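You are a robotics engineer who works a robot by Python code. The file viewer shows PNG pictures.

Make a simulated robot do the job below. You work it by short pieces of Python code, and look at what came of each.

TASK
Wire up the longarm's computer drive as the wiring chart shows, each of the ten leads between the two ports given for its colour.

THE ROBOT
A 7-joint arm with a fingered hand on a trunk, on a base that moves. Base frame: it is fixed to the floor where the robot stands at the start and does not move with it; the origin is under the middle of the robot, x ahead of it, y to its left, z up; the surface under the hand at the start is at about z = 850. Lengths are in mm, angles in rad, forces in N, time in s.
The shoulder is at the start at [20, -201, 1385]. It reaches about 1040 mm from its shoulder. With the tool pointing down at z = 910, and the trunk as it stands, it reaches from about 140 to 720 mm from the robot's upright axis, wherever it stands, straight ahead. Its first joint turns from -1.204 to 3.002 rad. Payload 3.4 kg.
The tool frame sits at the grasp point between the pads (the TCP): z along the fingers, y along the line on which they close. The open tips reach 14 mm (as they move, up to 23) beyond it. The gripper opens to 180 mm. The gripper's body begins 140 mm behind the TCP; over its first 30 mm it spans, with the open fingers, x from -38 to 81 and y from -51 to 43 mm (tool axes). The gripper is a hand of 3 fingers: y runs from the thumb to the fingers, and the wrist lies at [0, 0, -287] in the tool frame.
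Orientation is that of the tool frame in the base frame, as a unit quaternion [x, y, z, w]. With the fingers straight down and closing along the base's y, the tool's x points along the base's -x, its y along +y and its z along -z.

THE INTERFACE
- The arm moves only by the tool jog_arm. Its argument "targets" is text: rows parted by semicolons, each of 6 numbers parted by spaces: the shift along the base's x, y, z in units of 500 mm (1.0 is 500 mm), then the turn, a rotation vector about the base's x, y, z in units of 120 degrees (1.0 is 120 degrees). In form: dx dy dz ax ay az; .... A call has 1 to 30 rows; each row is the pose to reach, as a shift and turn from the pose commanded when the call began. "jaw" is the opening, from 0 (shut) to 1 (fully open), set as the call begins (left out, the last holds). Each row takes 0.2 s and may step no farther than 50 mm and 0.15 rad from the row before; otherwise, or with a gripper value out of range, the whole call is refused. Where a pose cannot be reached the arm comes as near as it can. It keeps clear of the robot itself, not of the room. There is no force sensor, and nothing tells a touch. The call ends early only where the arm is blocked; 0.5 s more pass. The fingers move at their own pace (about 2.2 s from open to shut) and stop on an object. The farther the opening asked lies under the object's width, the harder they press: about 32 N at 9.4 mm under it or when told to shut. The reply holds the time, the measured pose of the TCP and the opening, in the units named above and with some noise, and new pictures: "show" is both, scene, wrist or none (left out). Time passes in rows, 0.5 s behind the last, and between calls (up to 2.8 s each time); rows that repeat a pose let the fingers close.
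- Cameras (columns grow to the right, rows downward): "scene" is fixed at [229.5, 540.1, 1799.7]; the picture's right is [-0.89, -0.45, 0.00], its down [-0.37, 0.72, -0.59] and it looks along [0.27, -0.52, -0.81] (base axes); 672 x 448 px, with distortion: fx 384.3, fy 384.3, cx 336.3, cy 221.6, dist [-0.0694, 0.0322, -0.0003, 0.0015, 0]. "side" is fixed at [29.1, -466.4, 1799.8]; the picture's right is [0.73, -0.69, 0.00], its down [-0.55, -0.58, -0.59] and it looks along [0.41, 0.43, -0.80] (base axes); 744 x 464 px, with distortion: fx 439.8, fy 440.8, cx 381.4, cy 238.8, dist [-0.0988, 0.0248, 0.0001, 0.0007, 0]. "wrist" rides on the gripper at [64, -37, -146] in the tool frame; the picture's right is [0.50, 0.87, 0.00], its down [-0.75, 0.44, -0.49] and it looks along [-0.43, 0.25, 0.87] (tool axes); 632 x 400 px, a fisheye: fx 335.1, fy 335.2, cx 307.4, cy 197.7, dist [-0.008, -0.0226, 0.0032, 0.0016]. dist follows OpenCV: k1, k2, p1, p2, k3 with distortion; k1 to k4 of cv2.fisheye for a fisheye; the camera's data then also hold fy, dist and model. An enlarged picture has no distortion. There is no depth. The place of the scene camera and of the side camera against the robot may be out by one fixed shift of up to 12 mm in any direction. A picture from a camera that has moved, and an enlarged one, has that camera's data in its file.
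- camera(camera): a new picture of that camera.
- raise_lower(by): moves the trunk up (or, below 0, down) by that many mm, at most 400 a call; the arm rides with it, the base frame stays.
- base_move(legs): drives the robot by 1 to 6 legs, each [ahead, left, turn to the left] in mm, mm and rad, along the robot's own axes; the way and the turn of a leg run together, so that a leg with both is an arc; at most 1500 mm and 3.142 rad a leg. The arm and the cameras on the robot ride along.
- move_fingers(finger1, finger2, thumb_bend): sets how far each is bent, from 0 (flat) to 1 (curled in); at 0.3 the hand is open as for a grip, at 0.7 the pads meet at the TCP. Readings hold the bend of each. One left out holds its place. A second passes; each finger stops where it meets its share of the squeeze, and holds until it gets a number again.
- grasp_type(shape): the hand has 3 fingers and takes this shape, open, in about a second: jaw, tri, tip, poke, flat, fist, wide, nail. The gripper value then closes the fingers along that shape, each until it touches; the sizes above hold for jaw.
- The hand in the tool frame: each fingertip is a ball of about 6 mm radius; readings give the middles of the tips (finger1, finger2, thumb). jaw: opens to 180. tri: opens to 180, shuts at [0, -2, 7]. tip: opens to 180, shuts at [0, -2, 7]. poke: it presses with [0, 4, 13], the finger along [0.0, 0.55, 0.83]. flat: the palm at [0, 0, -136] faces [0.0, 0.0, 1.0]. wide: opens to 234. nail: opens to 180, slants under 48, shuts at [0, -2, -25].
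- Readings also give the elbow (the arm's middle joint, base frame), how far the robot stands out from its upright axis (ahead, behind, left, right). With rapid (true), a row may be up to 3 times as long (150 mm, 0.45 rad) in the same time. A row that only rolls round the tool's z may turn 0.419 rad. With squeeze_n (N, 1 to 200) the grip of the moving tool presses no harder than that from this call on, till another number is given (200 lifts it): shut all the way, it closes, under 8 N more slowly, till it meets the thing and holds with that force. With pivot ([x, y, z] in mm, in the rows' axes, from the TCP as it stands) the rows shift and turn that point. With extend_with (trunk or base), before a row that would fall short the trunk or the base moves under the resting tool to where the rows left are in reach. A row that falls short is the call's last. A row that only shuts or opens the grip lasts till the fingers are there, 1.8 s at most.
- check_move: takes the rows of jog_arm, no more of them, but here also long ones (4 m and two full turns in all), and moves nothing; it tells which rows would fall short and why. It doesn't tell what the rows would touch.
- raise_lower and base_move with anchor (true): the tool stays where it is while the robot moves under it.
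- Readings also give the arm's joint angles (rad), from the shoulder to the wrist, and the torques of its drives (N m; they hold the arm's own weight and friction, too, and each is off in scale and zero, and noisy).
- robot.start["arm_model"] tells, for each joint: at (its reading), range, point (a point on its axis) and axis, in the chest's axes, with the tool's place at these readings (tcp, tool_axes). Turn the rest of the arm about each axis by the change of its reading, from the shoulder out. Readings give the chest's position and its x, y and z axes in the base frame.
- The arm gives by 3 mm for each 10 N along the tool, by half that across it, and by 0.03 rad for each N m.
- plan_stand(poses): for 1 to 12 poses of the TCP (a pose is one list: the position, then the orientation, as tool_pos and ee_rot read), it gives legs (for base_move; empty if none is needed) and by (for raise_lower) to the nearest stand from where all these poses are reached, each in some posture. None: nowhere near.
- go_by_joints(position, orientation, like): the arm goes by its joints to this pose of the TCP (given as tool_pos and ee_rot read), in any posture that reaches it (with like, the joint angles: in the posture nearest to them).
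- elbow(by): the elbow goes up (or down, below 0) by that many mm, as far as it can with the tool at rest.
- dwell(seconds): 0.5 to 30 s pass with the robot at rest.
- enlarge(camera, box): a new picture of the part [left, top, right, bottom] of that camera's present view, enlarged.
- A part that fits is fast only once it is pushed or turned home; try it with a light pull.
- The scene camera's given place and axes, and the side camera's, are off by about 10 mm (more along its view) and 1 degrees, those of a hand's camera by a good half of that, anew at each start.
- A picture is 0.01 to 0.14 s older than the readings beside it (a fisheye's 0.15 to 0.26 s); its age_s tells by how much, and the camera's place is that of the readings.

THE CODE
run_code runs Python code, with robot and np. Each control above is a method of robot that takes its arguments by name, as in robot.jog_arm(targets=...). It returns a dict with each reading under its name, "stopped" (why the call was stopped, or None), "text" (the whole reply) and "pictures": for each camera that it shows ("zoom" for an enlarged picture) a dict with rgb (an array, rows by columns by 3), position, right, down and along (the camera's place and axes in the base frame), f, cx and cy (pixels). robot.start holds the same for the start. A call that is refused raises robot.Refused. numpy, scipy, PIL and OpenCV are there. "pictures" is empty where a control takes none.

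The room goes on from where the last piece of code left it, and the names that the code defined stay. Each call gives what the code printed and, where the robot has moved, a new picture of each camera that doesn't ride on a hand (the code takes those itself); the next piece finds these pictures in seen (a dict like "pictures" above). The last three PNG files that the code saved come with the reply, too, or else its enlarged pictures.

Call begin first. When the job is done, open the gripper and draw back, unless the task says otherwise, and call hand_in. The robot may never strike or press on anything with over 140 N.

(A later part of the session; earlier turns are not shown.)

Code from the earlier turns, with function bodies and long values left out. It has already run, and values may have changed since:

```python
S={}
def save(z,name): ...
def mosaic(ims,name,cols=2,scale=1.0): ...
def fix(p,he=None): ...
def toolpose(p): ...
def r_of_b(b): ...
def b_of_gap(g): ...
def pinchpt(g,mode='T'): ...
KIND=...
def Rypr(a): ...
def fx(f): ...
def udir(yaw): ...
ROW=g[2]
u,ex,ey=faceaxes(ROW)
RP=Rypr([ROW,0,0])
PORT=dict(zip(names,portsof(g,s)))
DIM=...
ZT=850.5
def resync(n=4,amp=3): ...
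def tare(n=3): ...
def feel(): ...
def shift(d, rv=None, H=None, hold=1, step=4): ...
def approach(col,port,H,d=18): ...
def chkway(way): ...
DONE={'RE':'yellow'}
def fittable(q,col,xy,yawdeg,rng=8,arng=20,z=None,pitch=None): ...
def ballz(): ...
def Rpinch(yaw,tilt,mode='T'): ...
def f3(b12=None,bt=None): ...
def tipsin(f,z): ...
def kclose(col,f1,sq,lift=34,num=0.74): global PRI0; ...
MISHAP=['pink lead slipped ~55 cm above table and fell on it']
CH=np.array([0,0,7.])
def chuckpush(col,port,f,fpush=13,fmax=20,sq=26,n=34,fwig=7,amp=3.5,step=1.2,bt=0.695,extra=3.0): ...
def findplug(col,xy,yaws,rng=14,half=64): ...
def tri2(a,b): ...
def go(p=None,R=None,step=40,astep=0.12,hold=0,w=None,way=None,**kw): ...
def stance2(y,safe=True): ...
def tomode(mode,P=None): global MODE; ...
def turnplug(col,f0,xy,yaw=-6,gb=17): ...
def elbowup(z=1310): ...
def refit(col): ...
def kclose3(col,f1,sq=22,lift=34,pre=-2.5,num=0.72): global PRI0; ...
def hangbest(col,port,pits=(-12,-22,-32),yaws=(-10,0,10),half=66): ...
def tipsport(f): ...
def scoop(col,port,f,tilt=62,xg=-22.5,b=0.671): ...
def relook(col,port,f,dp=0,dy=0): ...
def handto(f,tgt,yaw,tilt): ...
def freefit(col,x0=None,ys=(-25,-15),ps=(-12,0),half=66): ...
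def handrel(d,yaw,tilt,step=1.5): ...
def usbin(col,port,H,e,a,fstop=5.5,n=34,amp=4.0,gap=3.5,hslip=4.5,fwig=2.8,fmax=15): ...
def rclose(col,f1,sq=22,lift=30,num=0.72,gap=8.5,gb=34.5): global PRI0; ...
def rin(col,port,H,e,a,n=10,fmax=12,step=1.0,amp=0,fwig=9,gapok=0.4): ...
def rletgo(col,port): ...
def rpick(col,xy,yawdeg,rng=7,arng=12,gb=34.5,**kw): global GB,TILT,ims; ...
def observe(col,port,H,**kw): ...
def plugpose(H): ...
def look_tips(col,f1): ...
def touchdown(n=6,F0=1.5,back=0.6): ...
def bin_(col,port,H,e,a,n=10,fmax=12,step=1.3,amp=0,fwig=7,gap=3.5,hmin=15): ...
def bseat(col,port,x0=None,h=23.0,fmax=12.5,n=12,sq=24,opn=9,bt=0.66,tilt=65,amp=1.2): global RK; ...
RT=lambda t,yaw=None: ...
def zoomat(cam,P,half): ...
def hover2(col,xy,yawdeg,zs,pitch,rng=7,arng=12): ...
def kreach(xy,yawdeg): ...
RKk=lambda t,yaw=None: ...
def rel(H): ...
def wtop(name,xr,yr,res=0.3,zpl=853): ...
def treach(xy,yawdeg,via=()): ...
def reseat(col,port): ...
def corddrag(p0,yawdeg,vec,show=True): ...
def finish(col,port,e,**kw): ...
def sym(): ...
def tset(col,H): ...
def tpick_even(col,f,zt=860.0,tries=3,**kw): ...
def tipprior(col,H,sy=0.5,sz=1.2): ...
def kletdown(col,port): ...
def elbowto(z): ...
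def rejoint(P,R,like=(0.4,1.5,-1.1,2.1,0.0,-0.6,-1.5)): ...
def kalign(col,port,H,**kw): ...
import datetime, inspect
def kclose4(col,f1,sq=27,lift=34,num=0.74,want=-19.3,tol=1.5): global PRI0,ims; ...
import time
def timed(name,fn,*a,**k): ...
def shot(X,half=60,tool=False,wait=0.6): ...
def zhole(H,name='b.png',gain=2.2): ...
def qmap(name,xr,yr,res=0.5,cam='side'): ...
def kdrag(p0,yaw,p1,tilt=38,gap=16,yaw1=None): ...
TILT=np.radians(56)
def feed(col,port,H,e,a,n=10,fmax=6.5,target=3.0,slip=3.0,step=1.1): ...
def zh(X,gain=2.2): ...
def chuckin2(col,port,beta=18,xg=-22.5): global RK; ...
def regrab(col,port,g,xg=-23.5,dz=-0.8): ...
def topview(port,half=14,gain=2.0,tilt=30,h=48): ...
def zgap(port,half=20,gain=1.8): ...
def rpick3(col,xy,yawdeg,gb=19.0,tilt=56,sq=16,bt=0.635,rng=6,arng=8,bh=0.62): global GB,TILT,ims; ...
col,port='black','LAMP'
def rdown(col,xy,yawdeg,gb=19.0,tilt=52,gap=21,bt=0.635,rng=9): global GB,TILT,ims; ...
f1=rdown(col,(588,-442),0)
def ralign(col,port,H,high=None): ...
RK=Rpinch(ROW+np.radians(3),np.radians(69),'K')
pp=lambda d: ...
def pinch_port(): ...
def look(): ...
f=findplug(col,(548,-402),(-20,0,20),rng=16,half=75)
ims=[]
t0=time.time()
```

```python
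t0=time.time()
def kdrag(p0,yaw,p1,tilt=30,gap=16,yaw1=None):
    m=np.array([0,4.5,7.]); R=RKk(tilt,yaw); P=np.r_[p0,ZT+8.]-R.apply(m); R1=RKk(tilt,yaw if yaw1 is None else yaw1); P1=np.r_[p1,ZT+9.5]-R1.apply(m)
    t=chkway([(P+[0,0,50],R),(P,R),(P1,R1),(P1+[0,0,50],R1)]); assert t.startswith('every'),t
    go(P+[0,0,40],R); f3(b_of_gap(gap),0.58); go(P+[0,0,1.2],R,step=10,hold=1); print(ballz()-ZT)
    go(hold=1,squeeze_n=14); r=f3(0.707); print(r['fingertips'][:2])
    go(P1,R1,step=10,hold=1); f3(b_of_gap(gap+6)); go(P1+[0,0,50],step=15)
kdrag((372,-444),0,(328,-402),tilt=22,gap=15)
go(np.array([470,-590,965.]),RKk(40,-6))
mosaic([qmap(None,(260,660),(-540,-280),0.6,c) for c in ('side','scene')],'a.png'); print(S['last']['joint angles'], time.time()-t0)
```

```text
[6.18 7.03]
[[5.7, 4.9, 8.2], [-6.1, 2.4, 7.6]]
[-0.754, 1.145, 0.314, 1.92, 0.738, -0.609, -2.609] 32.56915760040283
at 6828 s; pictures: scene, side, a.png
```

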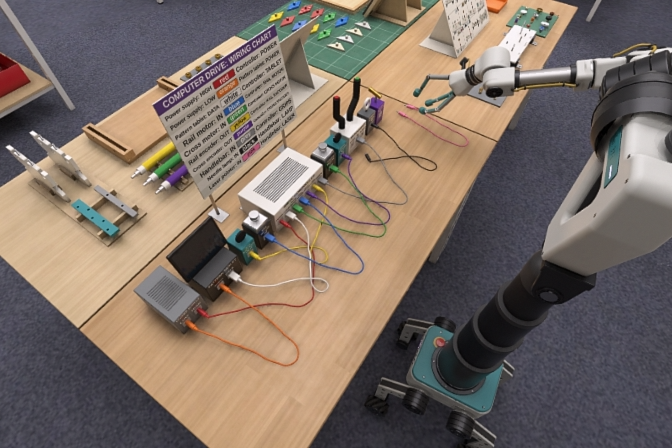

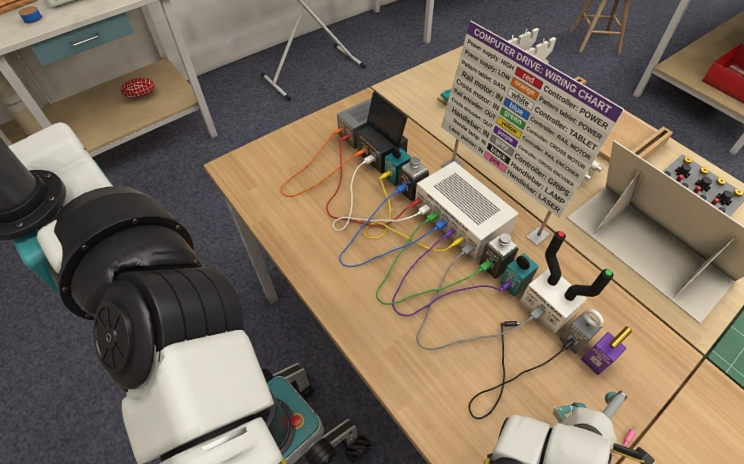

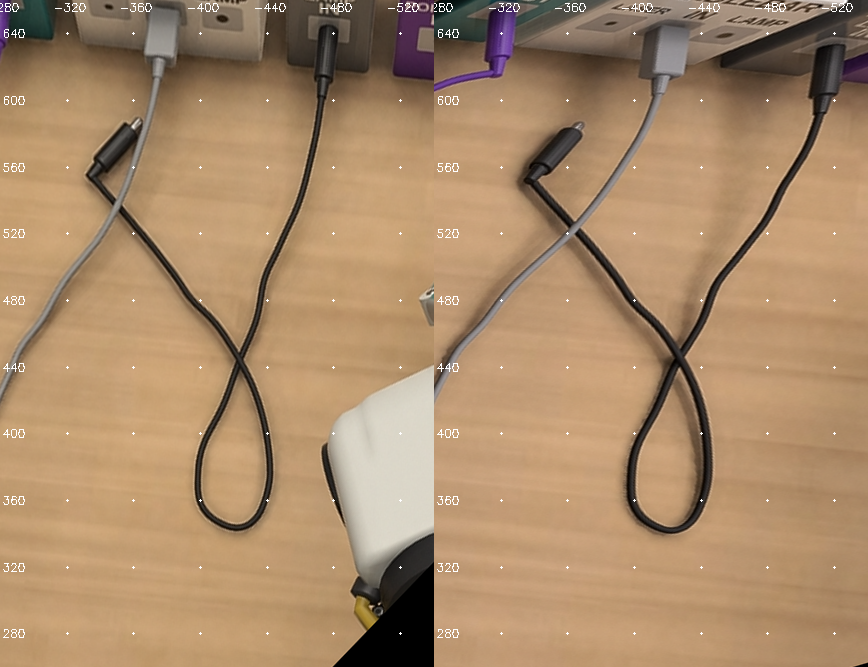

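```python
t0=time.time()
m=np.array([0,3.5,7.]); R=RKk(12,-25); P=np.r_[376,-420,ZT+7.3]-R.apply(m); P1=np.r_[322,-378,ZT+7.3]-R.apply(m)
t=chkway([(P+[0,0,60],R),(P,R),(P1,R),(P1+[0,0,60],R)]); assert t.startswith('every'),t
go(P+[0,0,50],R); f3(0.705,0.56); go(P,R,step=10,hold=1); print(ballz()-ZT); go(P1,R,step=10,hold=1)
p=robot.camera(camera='wrist')['pictures']['wrist']
go(P1+[8,-6,4],R,step=6); go(P1+[8,-6,60],R,step=15)
go(np.array([470,-590,965.]),RKk(40,-6))
mosaic([qmap(None,(260,660),(-540,-280),0.6,c) for c in ('side','scene')],'a.png'); print(S['last']['joint angles'], time.time()-t0)
```

```text
[6.73 7.81]
[-0.801, 1.178, 0.325, 1.925, 0.712, -0.578, -2.552] 43.70286679267883
at 6840 s; pictures: scene, side, a.png
```

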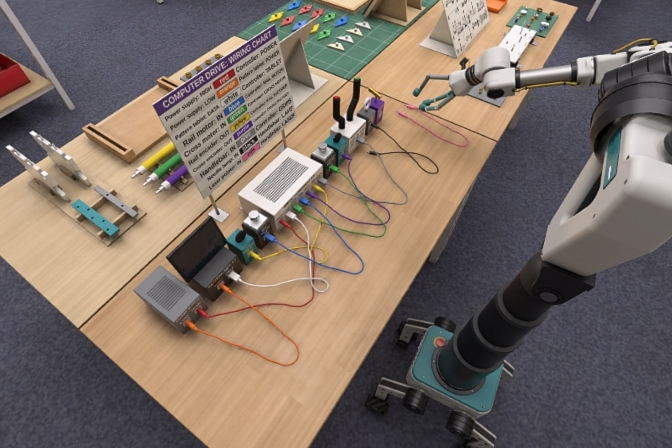

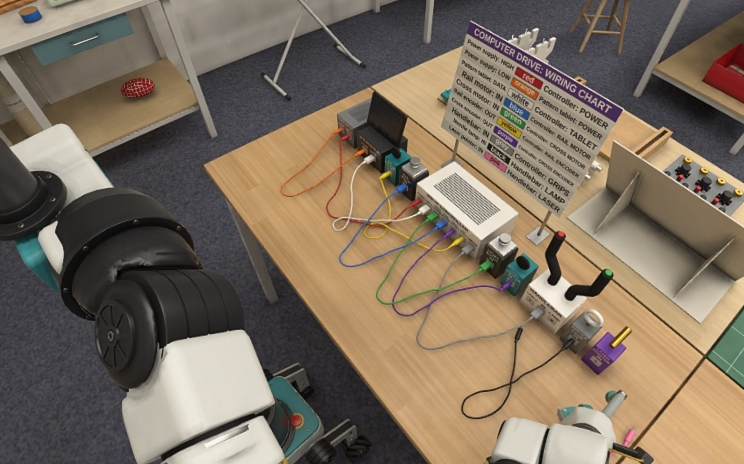

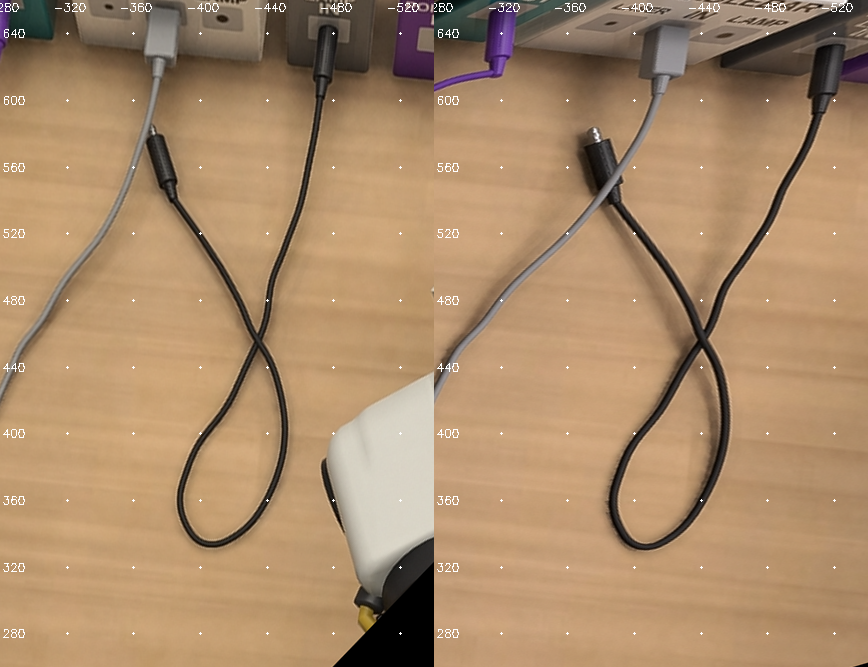

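```python
t0=time.time()
m=np.array([0,3.5,7.]); R=RKk(12,-30); P=np.r_[368,-417,ZT+7.3]-R.apply(m); P1=np.r_[328,-338,ZT+7.3]-R.apply(m)
t=chkway([(P+[0,0,60],R),(P,R),(P1,R),(P1+[0,0,60],R)]); assert t.startswith('every'),t
go(P+[0,0,50],R); go(P,R,step=12); go(P1,R,step=12,hold=1)
go(P1+[6,-8,4],R,step=6); go(P1+[6,-8,60],R,step=20)
go(np.array([470,-590,965.]),RKk(40,-6))
mosaic([qmap(None,(260,660),(-540,-280),0.6,c) for c in ('side',)],'a.png'); print(S['last']['joint angles'], time.time()-t0)
```

```text
[-0.85, 1.21, 0.337, 1.918, 0.696, -0.538, -2.51] 42.320359230041504
at 6853 s; pictures: scene, side, a.png
```

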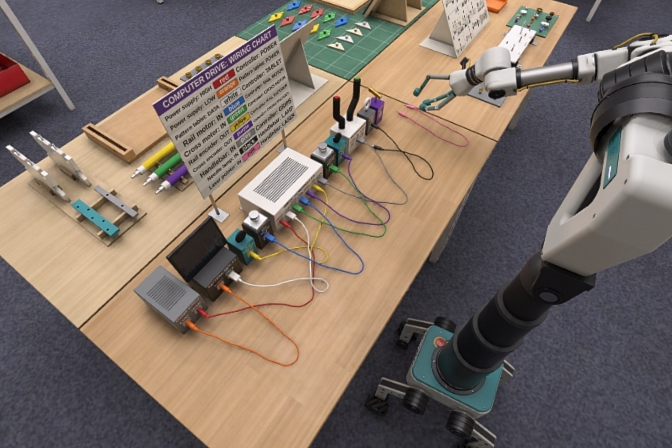

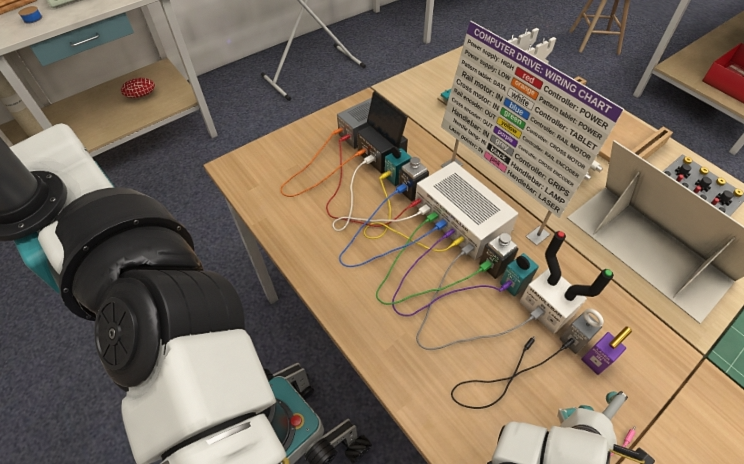

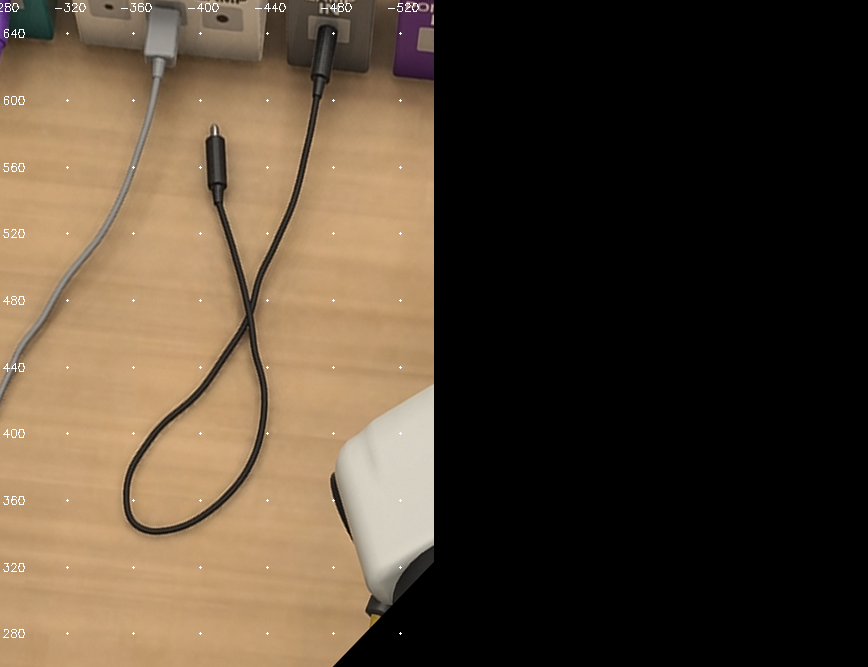

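```python
t0=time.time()
f1=rdown(col,(574,-411),3,gb=19,tilt=55,gap=17.5,rng=7)
H=kclose(col,f1,16,30); mosaic(ims,'a.png',cols=4,scale=0.6); print('sym',sym(),S['last']['joint angles'],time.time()-t0,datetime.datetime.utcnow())
```

```text
13 [ 575.59 -411.6   856.45] ypr [ 2.7   0.01 -0.01] good 0.51 rms 0.43 [[-25.2, -14.0, 13.8], [-26.2, 15.5, 13.6]] [ 0.2  0.2 -0.2]
5 [ 581.39 -411.62  856.45] ypr [6.29 0.01 0.  ] good 0.16 rms 0.50 [[-26.9, -13.9, 5.8], [-25.8, 15.6, 5.2]] [ 0.7  0.6 -0.8]
Traceback (most recent call last):
  File "code470", line 2, in <module>
    f1=rdown(col,(574,-411),3,gb=19,tilt=55,gap=17.5,rng=7)
  File "code453", line 12, in rdown
    if f['good']<0.3: mosaic(ims,'a.png',cols=2); raise Exception('poor fit')
                                                  ^^^^^^^^^^^^^^^^^^^^^^^^^^^
Exception: poor fit
at 6863 s; pictures: scene, side, a.png
```

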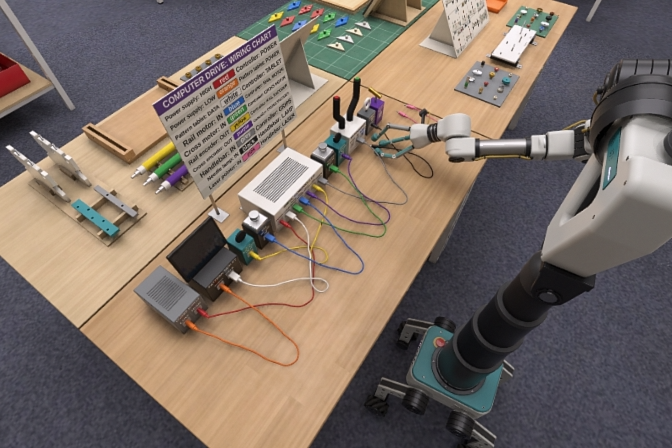

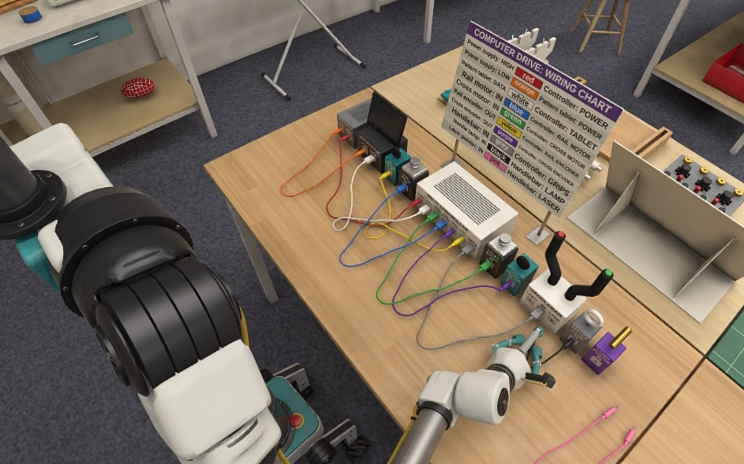

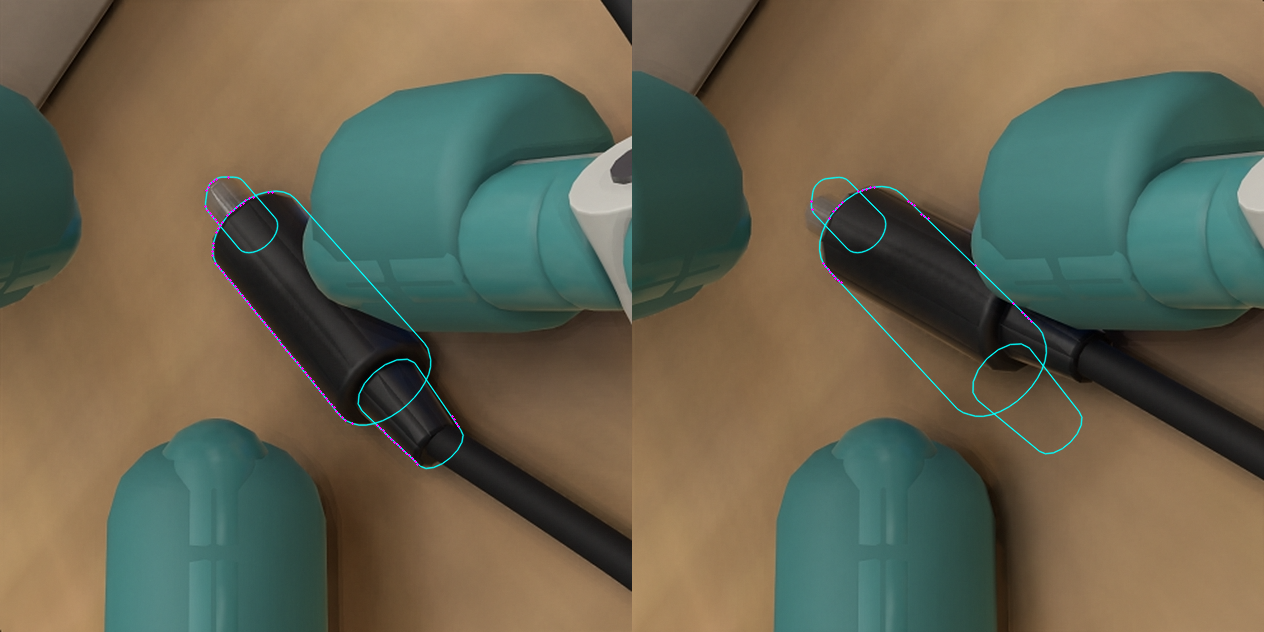

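```python
t0=time.time(); ims=[]
b0=b_of_gap(17.5); m=pinchpt(2*(0.866*r_of_b(b0)-6))
def pose(o,yaw,h,gb=19):
    R=Rpinch(yaw,TILT,'K'); pin=np.r_[o[:2],ZT+6.8]-(gb+1.5)*udir(yaw); return pin-R.apply(m)+[0,0,h],R
o=np.array([581,-410,856.]); yaw=np.radians(17)
for it in range(3):
    p,z=shot(o-12*udir(yaw),60,wait=0.5); f=fittable(fix(z),col,o[:2],np.degrees(yaw),rng=6,arng=12); ims.append(f['im']); T=tipsin(f,z)[:2]; print(fx(f),np.round(T,1).tolist())
    assert f['good']>0.3
    o=f['o']; yaw=f['x'][3]
    if it and abs(T[:,1].mean())<1.5 and abs(T[:,0].mean()+21)<2 and abs(T[0,0]-T[1,0])<4.5: break
    go(*pose(o,yaw,2.0),step=3,astep=0.05,hold=1)
s=''
for i in range(6):
    go(S['p']+[0,0,-1],hold=1); F=feel(); s+=' %.1f'%F[2]
    if F[2]<-4.5: break
print(s); H=kclose(col,f,16,30); mosaic(ims,'a.png',cols=4,scale=0.6); print('sym', sym(), S['last']['joint angles'], time.time()-t0)
```

```text
[ 581.26 -411.33  856.45] ypr [19.77 -0.01  0.  ] good 0.47 rms 0.50 [[-29.4, -7.6, 5.8], [-21.4, 20.8, 5.2]]
[ 584.36 -411.95  856.45] ypr [23.03  0.   -0.01] good 0.47 rms 0.50 [[-23.2, -11.6, 3.4], [-22.2, 17.9, 3.1]]
[ 585.2  -412.35  856.45] ypr [23.18 -0.02  0.01] good 0.45 rms 0.54 [[-20.3, -12.8, 3.0], [-21.0, 16.7, 2.7]]
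 6.3 7.2 4.6 5.2 2.3 2.6
closed [[10.1, 4.1, 6.3], [-10.3, 4.9, 6.1]] [-3.2 -6.   5.2]
held [21.08  3.14 -0.18] ypr [ 6.43  0.43 -0.  ] good 0.50 rms 0.47 [ 0.8 -0. ] balls [1.  1.1 1.1] [[8.6, 3.1, 6.6], [-10.8, 7.8, 7.8]] [0.69, 0.67]
sym False [0.007, 1.187, -0.733, 1.611, 0.447, 0.042, -2.566] 92.88290810585022
at 6878 s; pictures: scene, side, a.png
```

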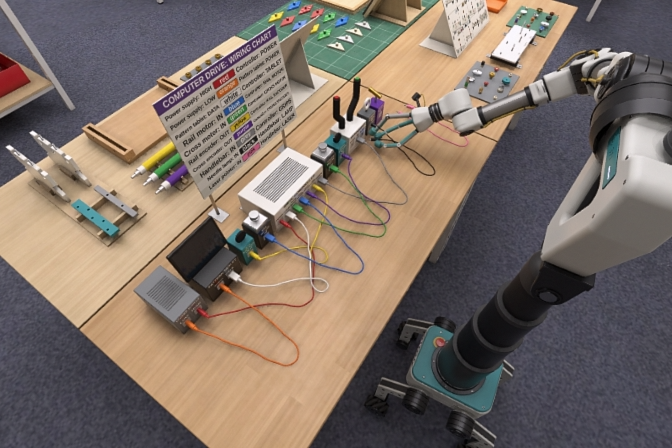

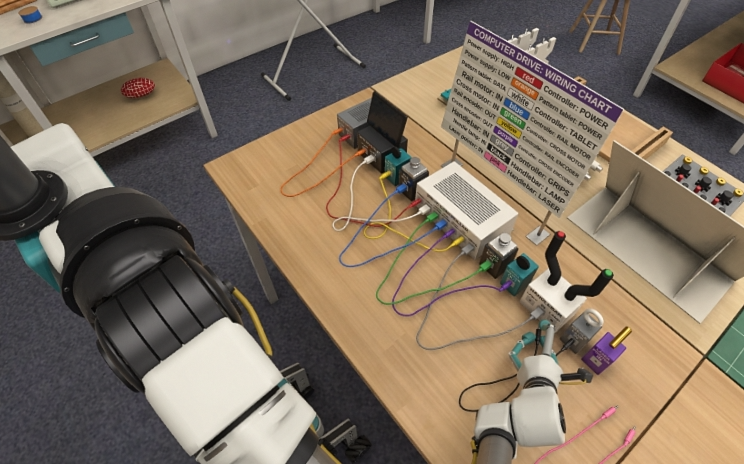

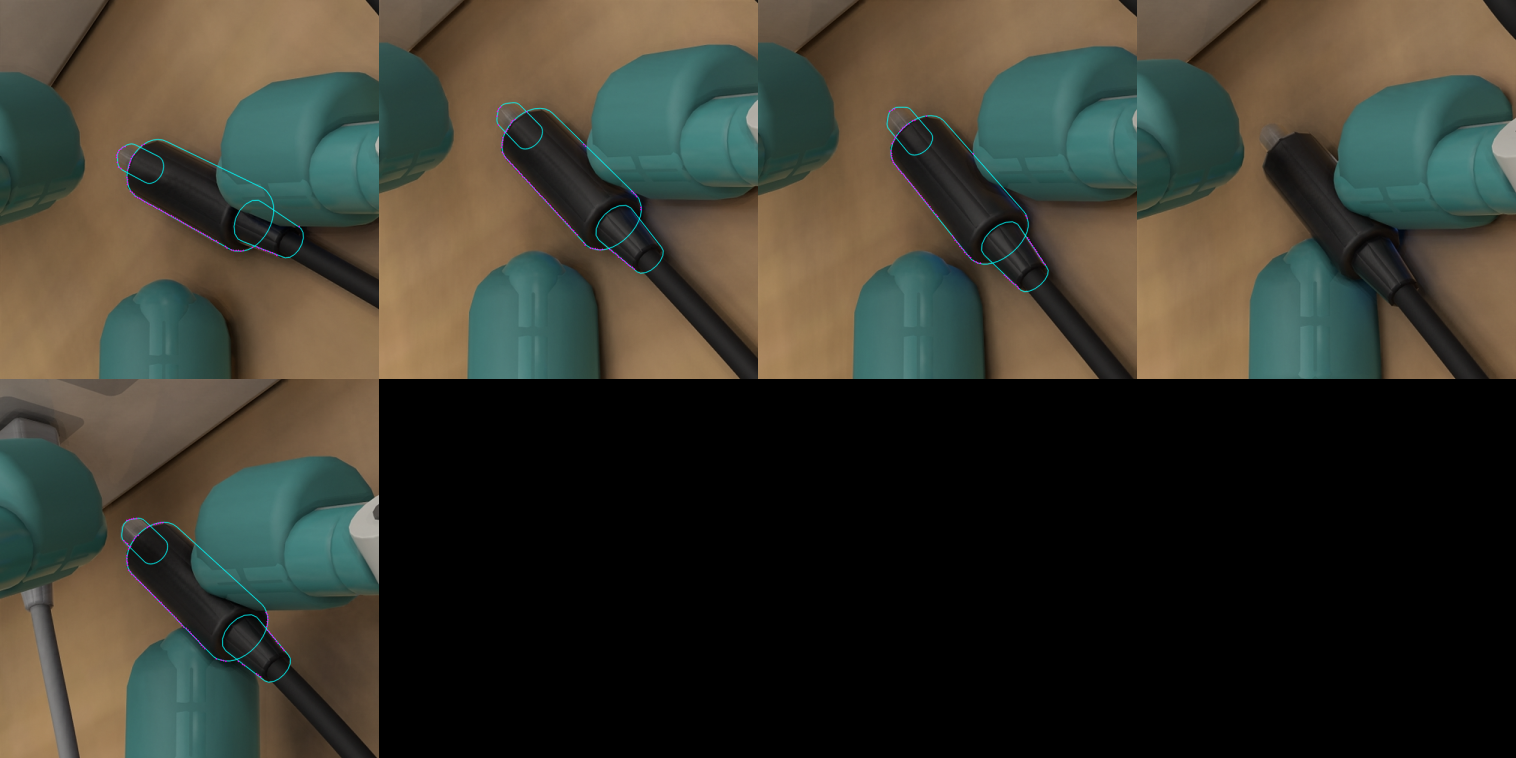

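```python
t0=time.time(); BI=np.array([0,-0.3,0.7])
def ralign(col,port,H,high=None):
    P,R=approach(col,port,H,d=10); Rc=Rpinch(ROW,np.radians(72),'K')
    way=[] if high is None else [(np.r_[S['p'][:2]-[10,0],high],S['R']),(np.r_[P[:2]-30*u[:2],high],R)]
    way+=[(P-10*u+[0,0,2],R)]; t=chkway(way+[(P+18*u,R),(PORT[port]-60*u+[0,0,30],Rc),(PORT[port]-20*u,Rc)]); assert t.startswith('every'),t
    go(way=way,step=14,astep=0.07); go(P,R,step=6,hold=1); resync(2); tare(1); H=tipprior(col,H,0.4,0.8); H['pri']=(H['pri'][0],H['pri'][1]-0.5,0.4,0.8)
    H,e,a=observe(col,port,H,coarse=True)
    for s_ in (-4.5,-1.8):
        shift(BI+[s_-e[0],-e[1],-e[2]],np.radians([0,-a[1],-a[0]]) if max(abs(a[0]),abs(a[1]))>1.5 else None,H); H,e,a=observe(col,port,H,wait=0.5)
    print(S['last']['fingertips']); return H,e,a
def feed(col,port,H,e,a,n=10,fmax=6.5,target=3.0,slip=3.0,step=1.1):
    l=DIM[KIND[col]]['l']; H['pri']=(H['at'][0],H['at'][1],0.3,0.3); h0=H['x'][0]; z0=H['at'][1]; F0=H['F'][0]; T0=np.array(S['last']['fingertips']); w0=np.linalg.norm(T0[0]-T0[1])
    for i in range(n):
        L=H['x'][0]+l; F=H['F'][0]-F0
        if e[0]<0.0 and F<2.5: d=[1.1,-0.6*(e[1]-BI[1]),-0.6*(e[2]-BI[2])]
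        else: d=[step,0.5*(-1)**i,0.15]
        shift(d); H,e,a=observe(col,port,H,pin=e[0]<-1.5,pr=False,wait=0.5); F=H['F'][0]-F0; T=np.array(S['last']['fingertips']); w=np.linalg.norm(T[0]-T[1])
        print(' [%.1f %.1f %.1f a%.0f,%.0f h%.1f z%.1f F%.1f w%.1f]'%(*e,*a[:2],H['x'][0],H['at'][1],F,w),end='')
        if e[0]>target or F>fmax or h0-H['x'][0]>slip or w<w0-1.8 or H['good']<0.3 or abs(a[0])>8 or abs(a[1])>8: break
    print(); save(H['im'],'a.png'); zhole(H); return H,e,a
H,e,a=ralign(col,port,H)
H,e,a=feed(col,port,H,e,a,slip=1.6,fmax=5,target=2.2); print(time.time()-t0)
```

```text
e [-5.87  2.12  3.22] ang [ 1.3 -1.4 -0.1] hand 21.7 [ 1.2 -1. ] [ 8.  -1.2] g 0.54 ncc 0.89 F [-0.7  0.2  0.4]
e [-4.24  0.18  0.33] ang [ 1.6 -0.8 -0.1] hand 21.7 [ 1.1 -0.9] [ 8.2 -0.5] g 0.52 ncc 0.85 F [-0.4  0.2 -0.3]
e [-2.06 -0.65  1.11] ang [-0.1 -0.5  0. ] hand 21.7 [ 1.1 -0.9] [ 8.1 -0.8] g 0.57 ncc 0.75 F [-0.9  0.4  0.5]
[[8.6, 3.1, 6.6], [-10.8, 7.8, 7.8], [-0.4, -22.0, 8.2]]
 [-0.6 -0.2 0.5 a-0,-0 h21.7 z-0.9 F0.6 w20.0] [0.0 -0.2 0.6 a0,0 h21.8 z-0.9 F0.4 w20.0] [0.8 0.3 -1.1 a0,2 h21.5 z-1.0 F0.7 w20.0] [1.4 0.3 -1.2 a2,3 h20.9 z-1.0 F2.1 w20.3] [1.7 0.3 -1.2 a1,4 h20.5 z-1.1 F2.9 w20.3] [2.1 0.2 -1.1 a2,3 h19.9 z-1.1 F4.4 w20.3]
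tips in port [[-26.7, -10.3, 4.9], [-27.0, 9.4, -0.1], [-9.7, -3.6, 24.4]] ray [ 0.72  0.27 -0.64] [ 3.6 -0.3 -0.8]
125.35794162750244
at 6892 s; pictures: scene, side, a.png, b.png
```

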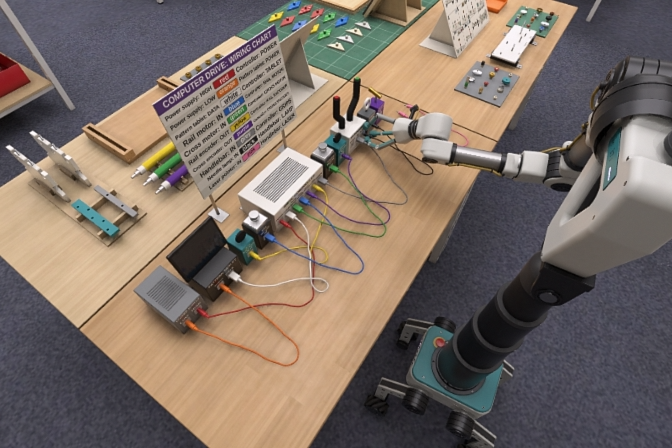

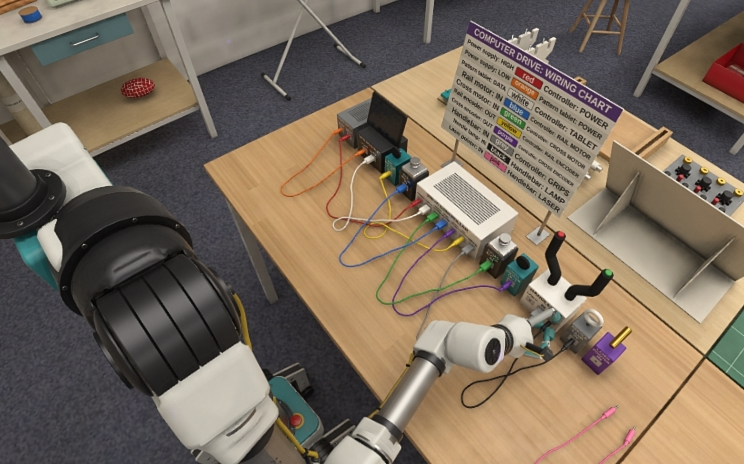

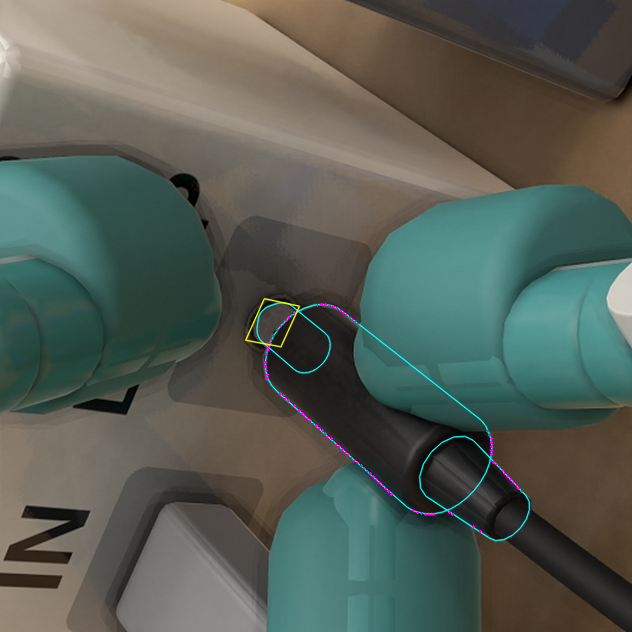

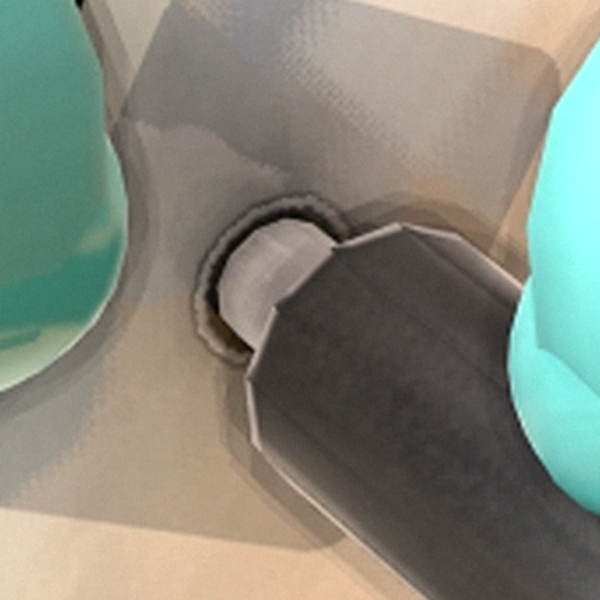

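```python
t0=time.time(); ims=[]
shift([1.0,1.2,-0.6]); shift([1.0,-2.0,-1.0]); ims.append(zh(H['X']))
shift([0.5,0.8,-1.8]); shift([0.3,0,-1.7]); shift([0.2,0,-1.3]); ims.append(zh(H['X']))
f3(b_of_gap(11.9+7)); ims.append(zh(H['X']))
mosaic(ims,'a.png',cols=3); print(time.time()-t0)
```

```text
[[-24.5, -12.3, 4.9], [-25.2, 6.6, -0.9], [-7.5, -5.6, 24.4]] [ 3.1 -0.2 -0.1] [[8.6, 3.1, 6.6], [-10.0, 9.7, 7.3]]
[[-24.0, -10.5, -0.0], [-24.6, 8.3, -5.8], [-7.1, -3.8, 19.5]] [ 4.1  1.1 -2. ] [[8.6, 3.1, 6.6], [-10.0, 9.7, 7.3]]
[[-27.3, -18.9, -3.4], [-23.9, 12.9, -5.2], [-5.7, -2.9, 20.0]] [ 2.1  0.4 -1.2] [[18.5, 8.2, 6.1], [-13.5, 10.3, 6.3]]
40.283700704574585
at 6898 s; pictures: scene, side, a.png
```

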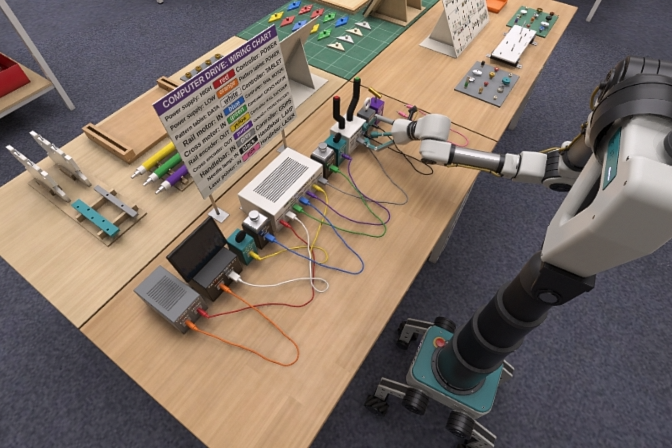

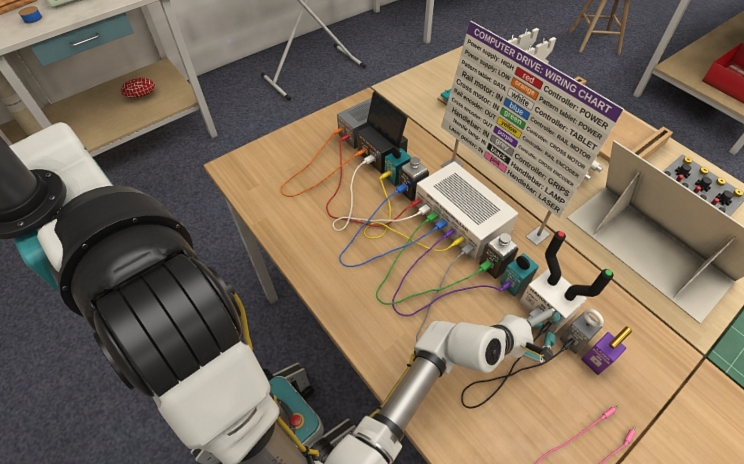

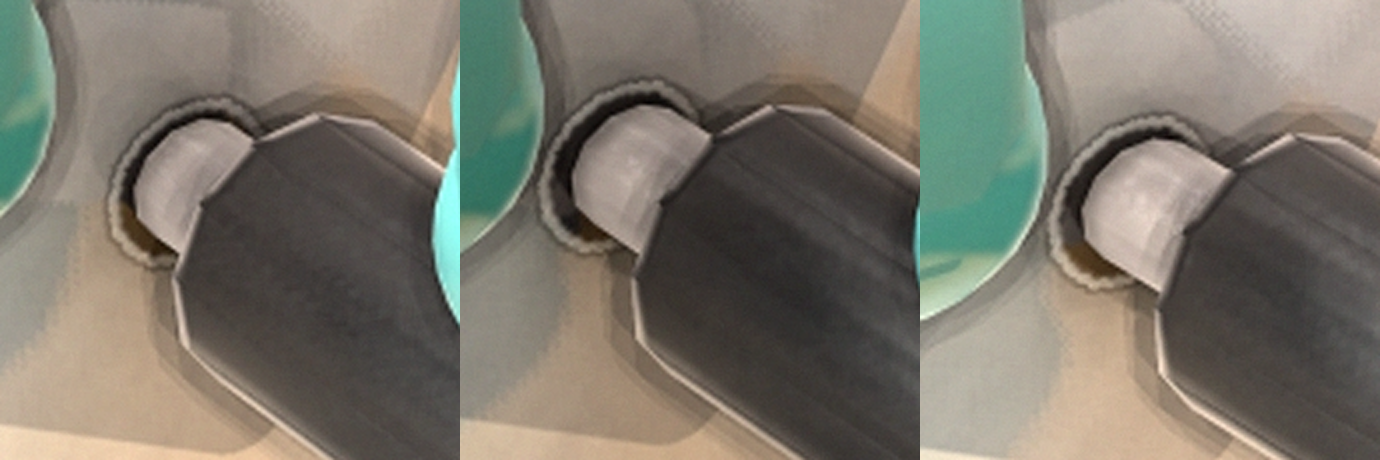

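```python
t0=time.time(); COPEN=(0.648,0.625)
def chuck3(col,port,xg=-20.3,dz=0.0,beta=18,pits=(-9,-18),yaws=(0,8)):
    global RK
    f=hangbest(col,port,pits=pits,yaws=yaws,half=60); S['hx'][5]=0; save(f['im'],'b.png'); assert f['good']>0.3
    x0=np.array(S['hx'],float); RK=Rpinch(ROW,np.radians(90-beta),'K'); pp=lambda d:f['X']+RP.apply(x0[:3]+Rypr(x0[3:]).apply(d))
    go(pp([xg-9,0,dz+2])-RK.apply(CH),RK,step=5,astep=0.06,hold=1)
    pit=np.degrees(x0[4]); yw=np.degrees(x0[3]); g=hangbest(col,port,pits=(pit,),yaws=(yw,),half=60); S['hx'][5]=0; assert g['good']>0.3
    tp,tR=toolpose(g['z']); Rg=RP*Rypr([g['x'][3],g['x'][4],0]); d=RP.inv().apply(g['o']+Rg.apply([xg,0,dz])-(tp+tR.apply(CH))); print('move',np.round(d,1)); shift(d,step=4); tare(1)
    g['depth']=g['tip'][0]; save(g['im'],'c.png'); return g
shift([-8,0,3],step=4); f3(*COPEN)
f=chuck3(col,port); print(time.time()-t0)
f=chuckpush(col,port,f,n=28,extra=2.0,bt=0.692,fwig=5.5); print(time.time()-t0)
```

```text
tip [ 4.9  0.5 -0.7] ang [  2.7 -18.9   3.6] tips [[-31.9, -16.1, 11.1], [-25.7, 17.8, 7.5], [-1.1, -1.0, 29.8]] g 0.72
tip [ 2.8  0.5 -0.3] ang [  5.2 -11.6  -3.7] tips [[-34.9, -14.4, -13.5], [-32.1, 20.0, -11.3], [-16.7, 0.5, 17.6]] g 0.45
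move [ 7.4 -1.1  5. ]
38.012842416763306
grip [[7.9, 6.1, 4.1], [-10.4, 6.3, 5.2], [0.6, -10.3, 6.8]] [-0.7 -0.1 -2.7]
gap0 6.4  [-0.7 -1.0 -4.2|0,-3] [-0.5 -0.6 -3.8|3,-2] [-0.4 -0.4 -1.6|4,-1] [0.7 -0.2 -1.5|5,-1] [1.4 -0.4 -1.3|6,-0] [2.2 -1.6 -1.0|4,1] [3.1 -0.1 -0.2|7,-0] [3.6 1.6 -0.3|11,-2] [4.7 0.2 0.4|10,-1] [4.9 -0.0 -1.2|12,-2] [6.0 -1.3 -0.4|9,-1] [6.7 1.2 -0.7|12,-2] [7.4 0.1 0.7|12,-2] [7.8 -0.2 -0.2|12,-2] [8.8 -1.4 0.3|9,-1] [9.2 1.0 -0.1|13,-3] [10.2 -0.3 0.0|11,-2]
[[7.4, 8.1, 5.2], [-9.6, 8.0, 5.3], [0.7, -5.7, 5.9]]
depth 8.5 ang [-0.7  2.8  0.1] tips [[-33.5, -18.0, -2.8], [-32.9, 17.1, -2.7], [-23.9, 0.1, 30.6]] g 0.48 ncc 0.96 F [ 0.7 -0.1 -0.2]
GAP 0.8
246.18555784225464
at 6937 s; pictures: scene, side, b.png, c.png, a.png
```

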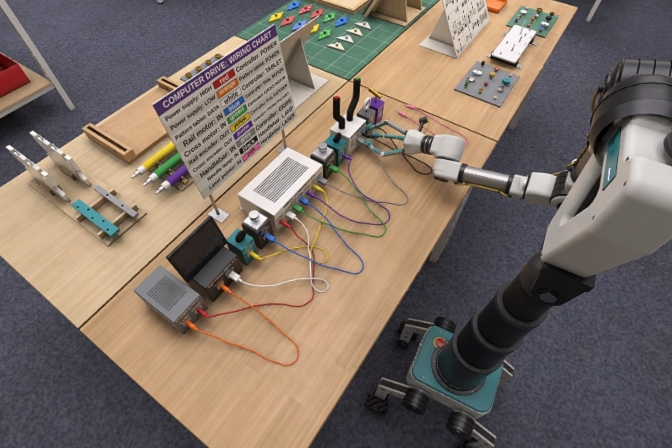

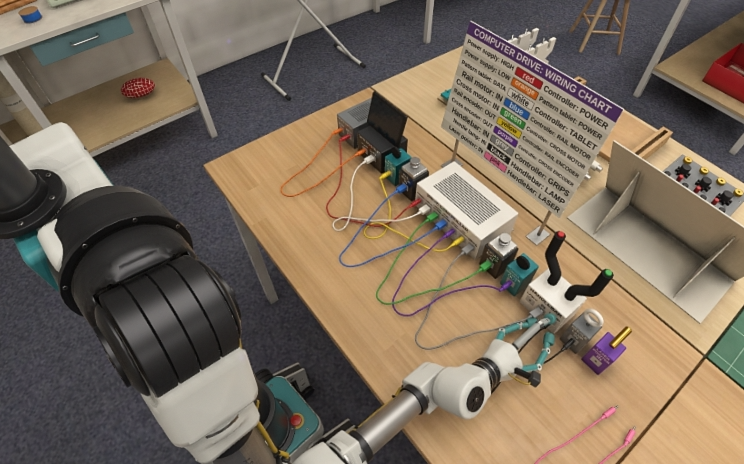

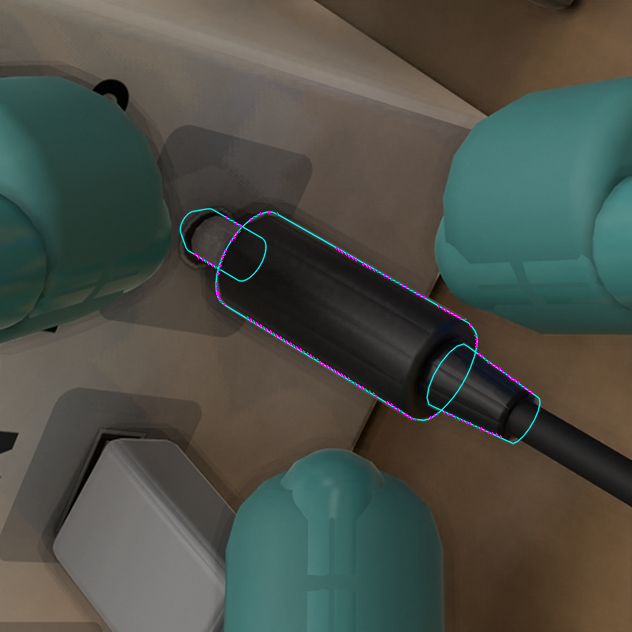

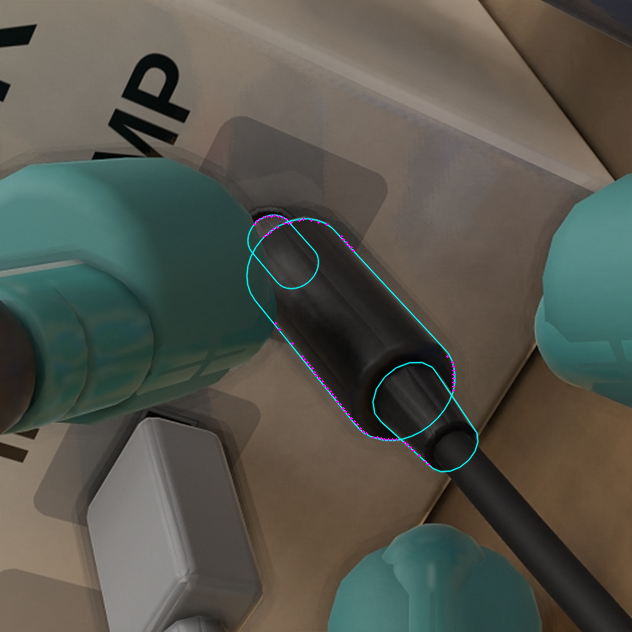

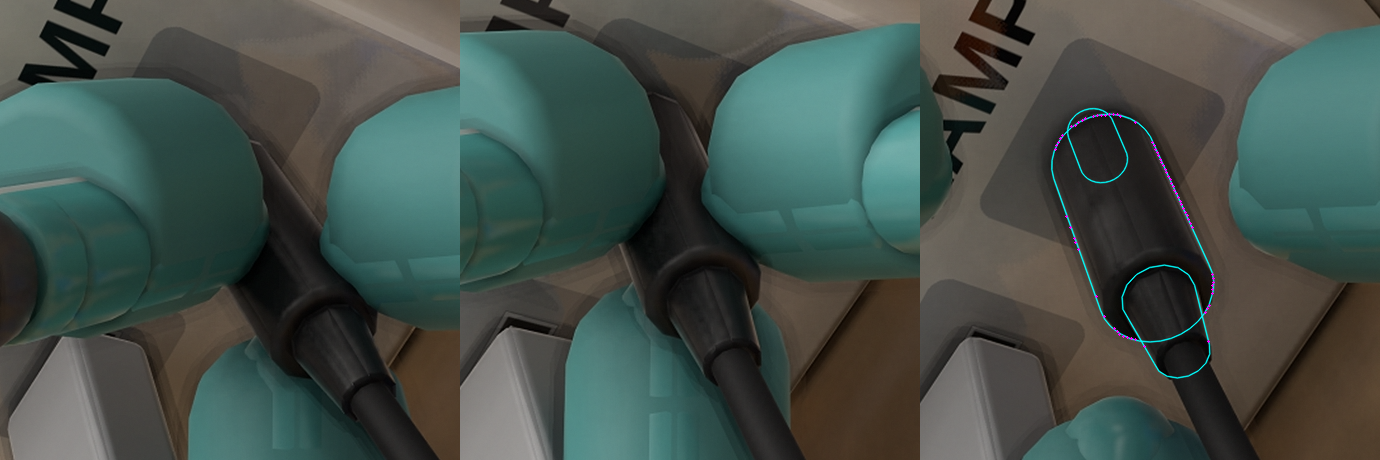

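```python
t0=time.time(); MISHAP.append('finger levered grey IN out ~2mm'); DONE['LAMP']='black'
shift([-14,0,24],step=12); P,R=topview('LAMP'); go(P+[-6,10,4],R,step=20,astep=0.12,hold=1)
p,z=shot((PORT['LAMP']+PORT['IN'])/2-8*u,40,wait=0.5); save(np.clip(z['rgb']*1.5,0,255).astype(np.uint8),'b.png')
go(np.array([530,-440,965.]),RKk(50,-8)); stance2(-165,safe=False)
col,port='pink','LASER'
f1=rdown(col,(566,-630),-13,gb=19,tilt=56,gap=17.5,rng=8)
H=kclose(col,f1,16,30); mosaic(ims,'a.png',cols=4,scale=0.6); print('sym', sym(), S['last']['joint angles'], time.time()-t0)
```

```text
base [3.5, -164.8, -0.003] tool [537.3, -616.7, 966.4] elbow [-35.1, -667.8, 1182.6]
13 [ 564.22 -629.59  856.45] ypr [-14.7    0.13  -0.01] good 0.71 rms 0.37 [[-21.8, -14.2, 12.8], [-22.5, 15.2, 14.0]] [ 0.5 -0.1 -0.2]
5 [ 563.21 -630.71  856.45] ypr [-14.61   0.16  -0.  ] good 0.88 rms 0.38 [[-21.1, -14.2, 4.4], [-21.1, 15.2, 5.7]] [ 0.4  0.1 -0.1]
 -0.6 -2.1 -5.1
closed [[7.6, 5.8, 5.8], [-11.8, 5.0, 5.7]] [ 1.6 -0.  -0.8]
held [21.21  0.42  1.64] ypr [-1.64  2.45  0.  ] good 0.71 rms 0.44 [1.  2.6] balls [-0.2  2.1  1.9] [[7.6, 5.8, 5.8], [-11.8, 5.0, 5.7]] [0.69, 0.67]
sym False [-0.312, 0.583, -0.113, 1.801, -0.216, -0.602, -2.225] 97.59508943557739
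at 6967 s; pictures: scene, side, b.png, a.png
```

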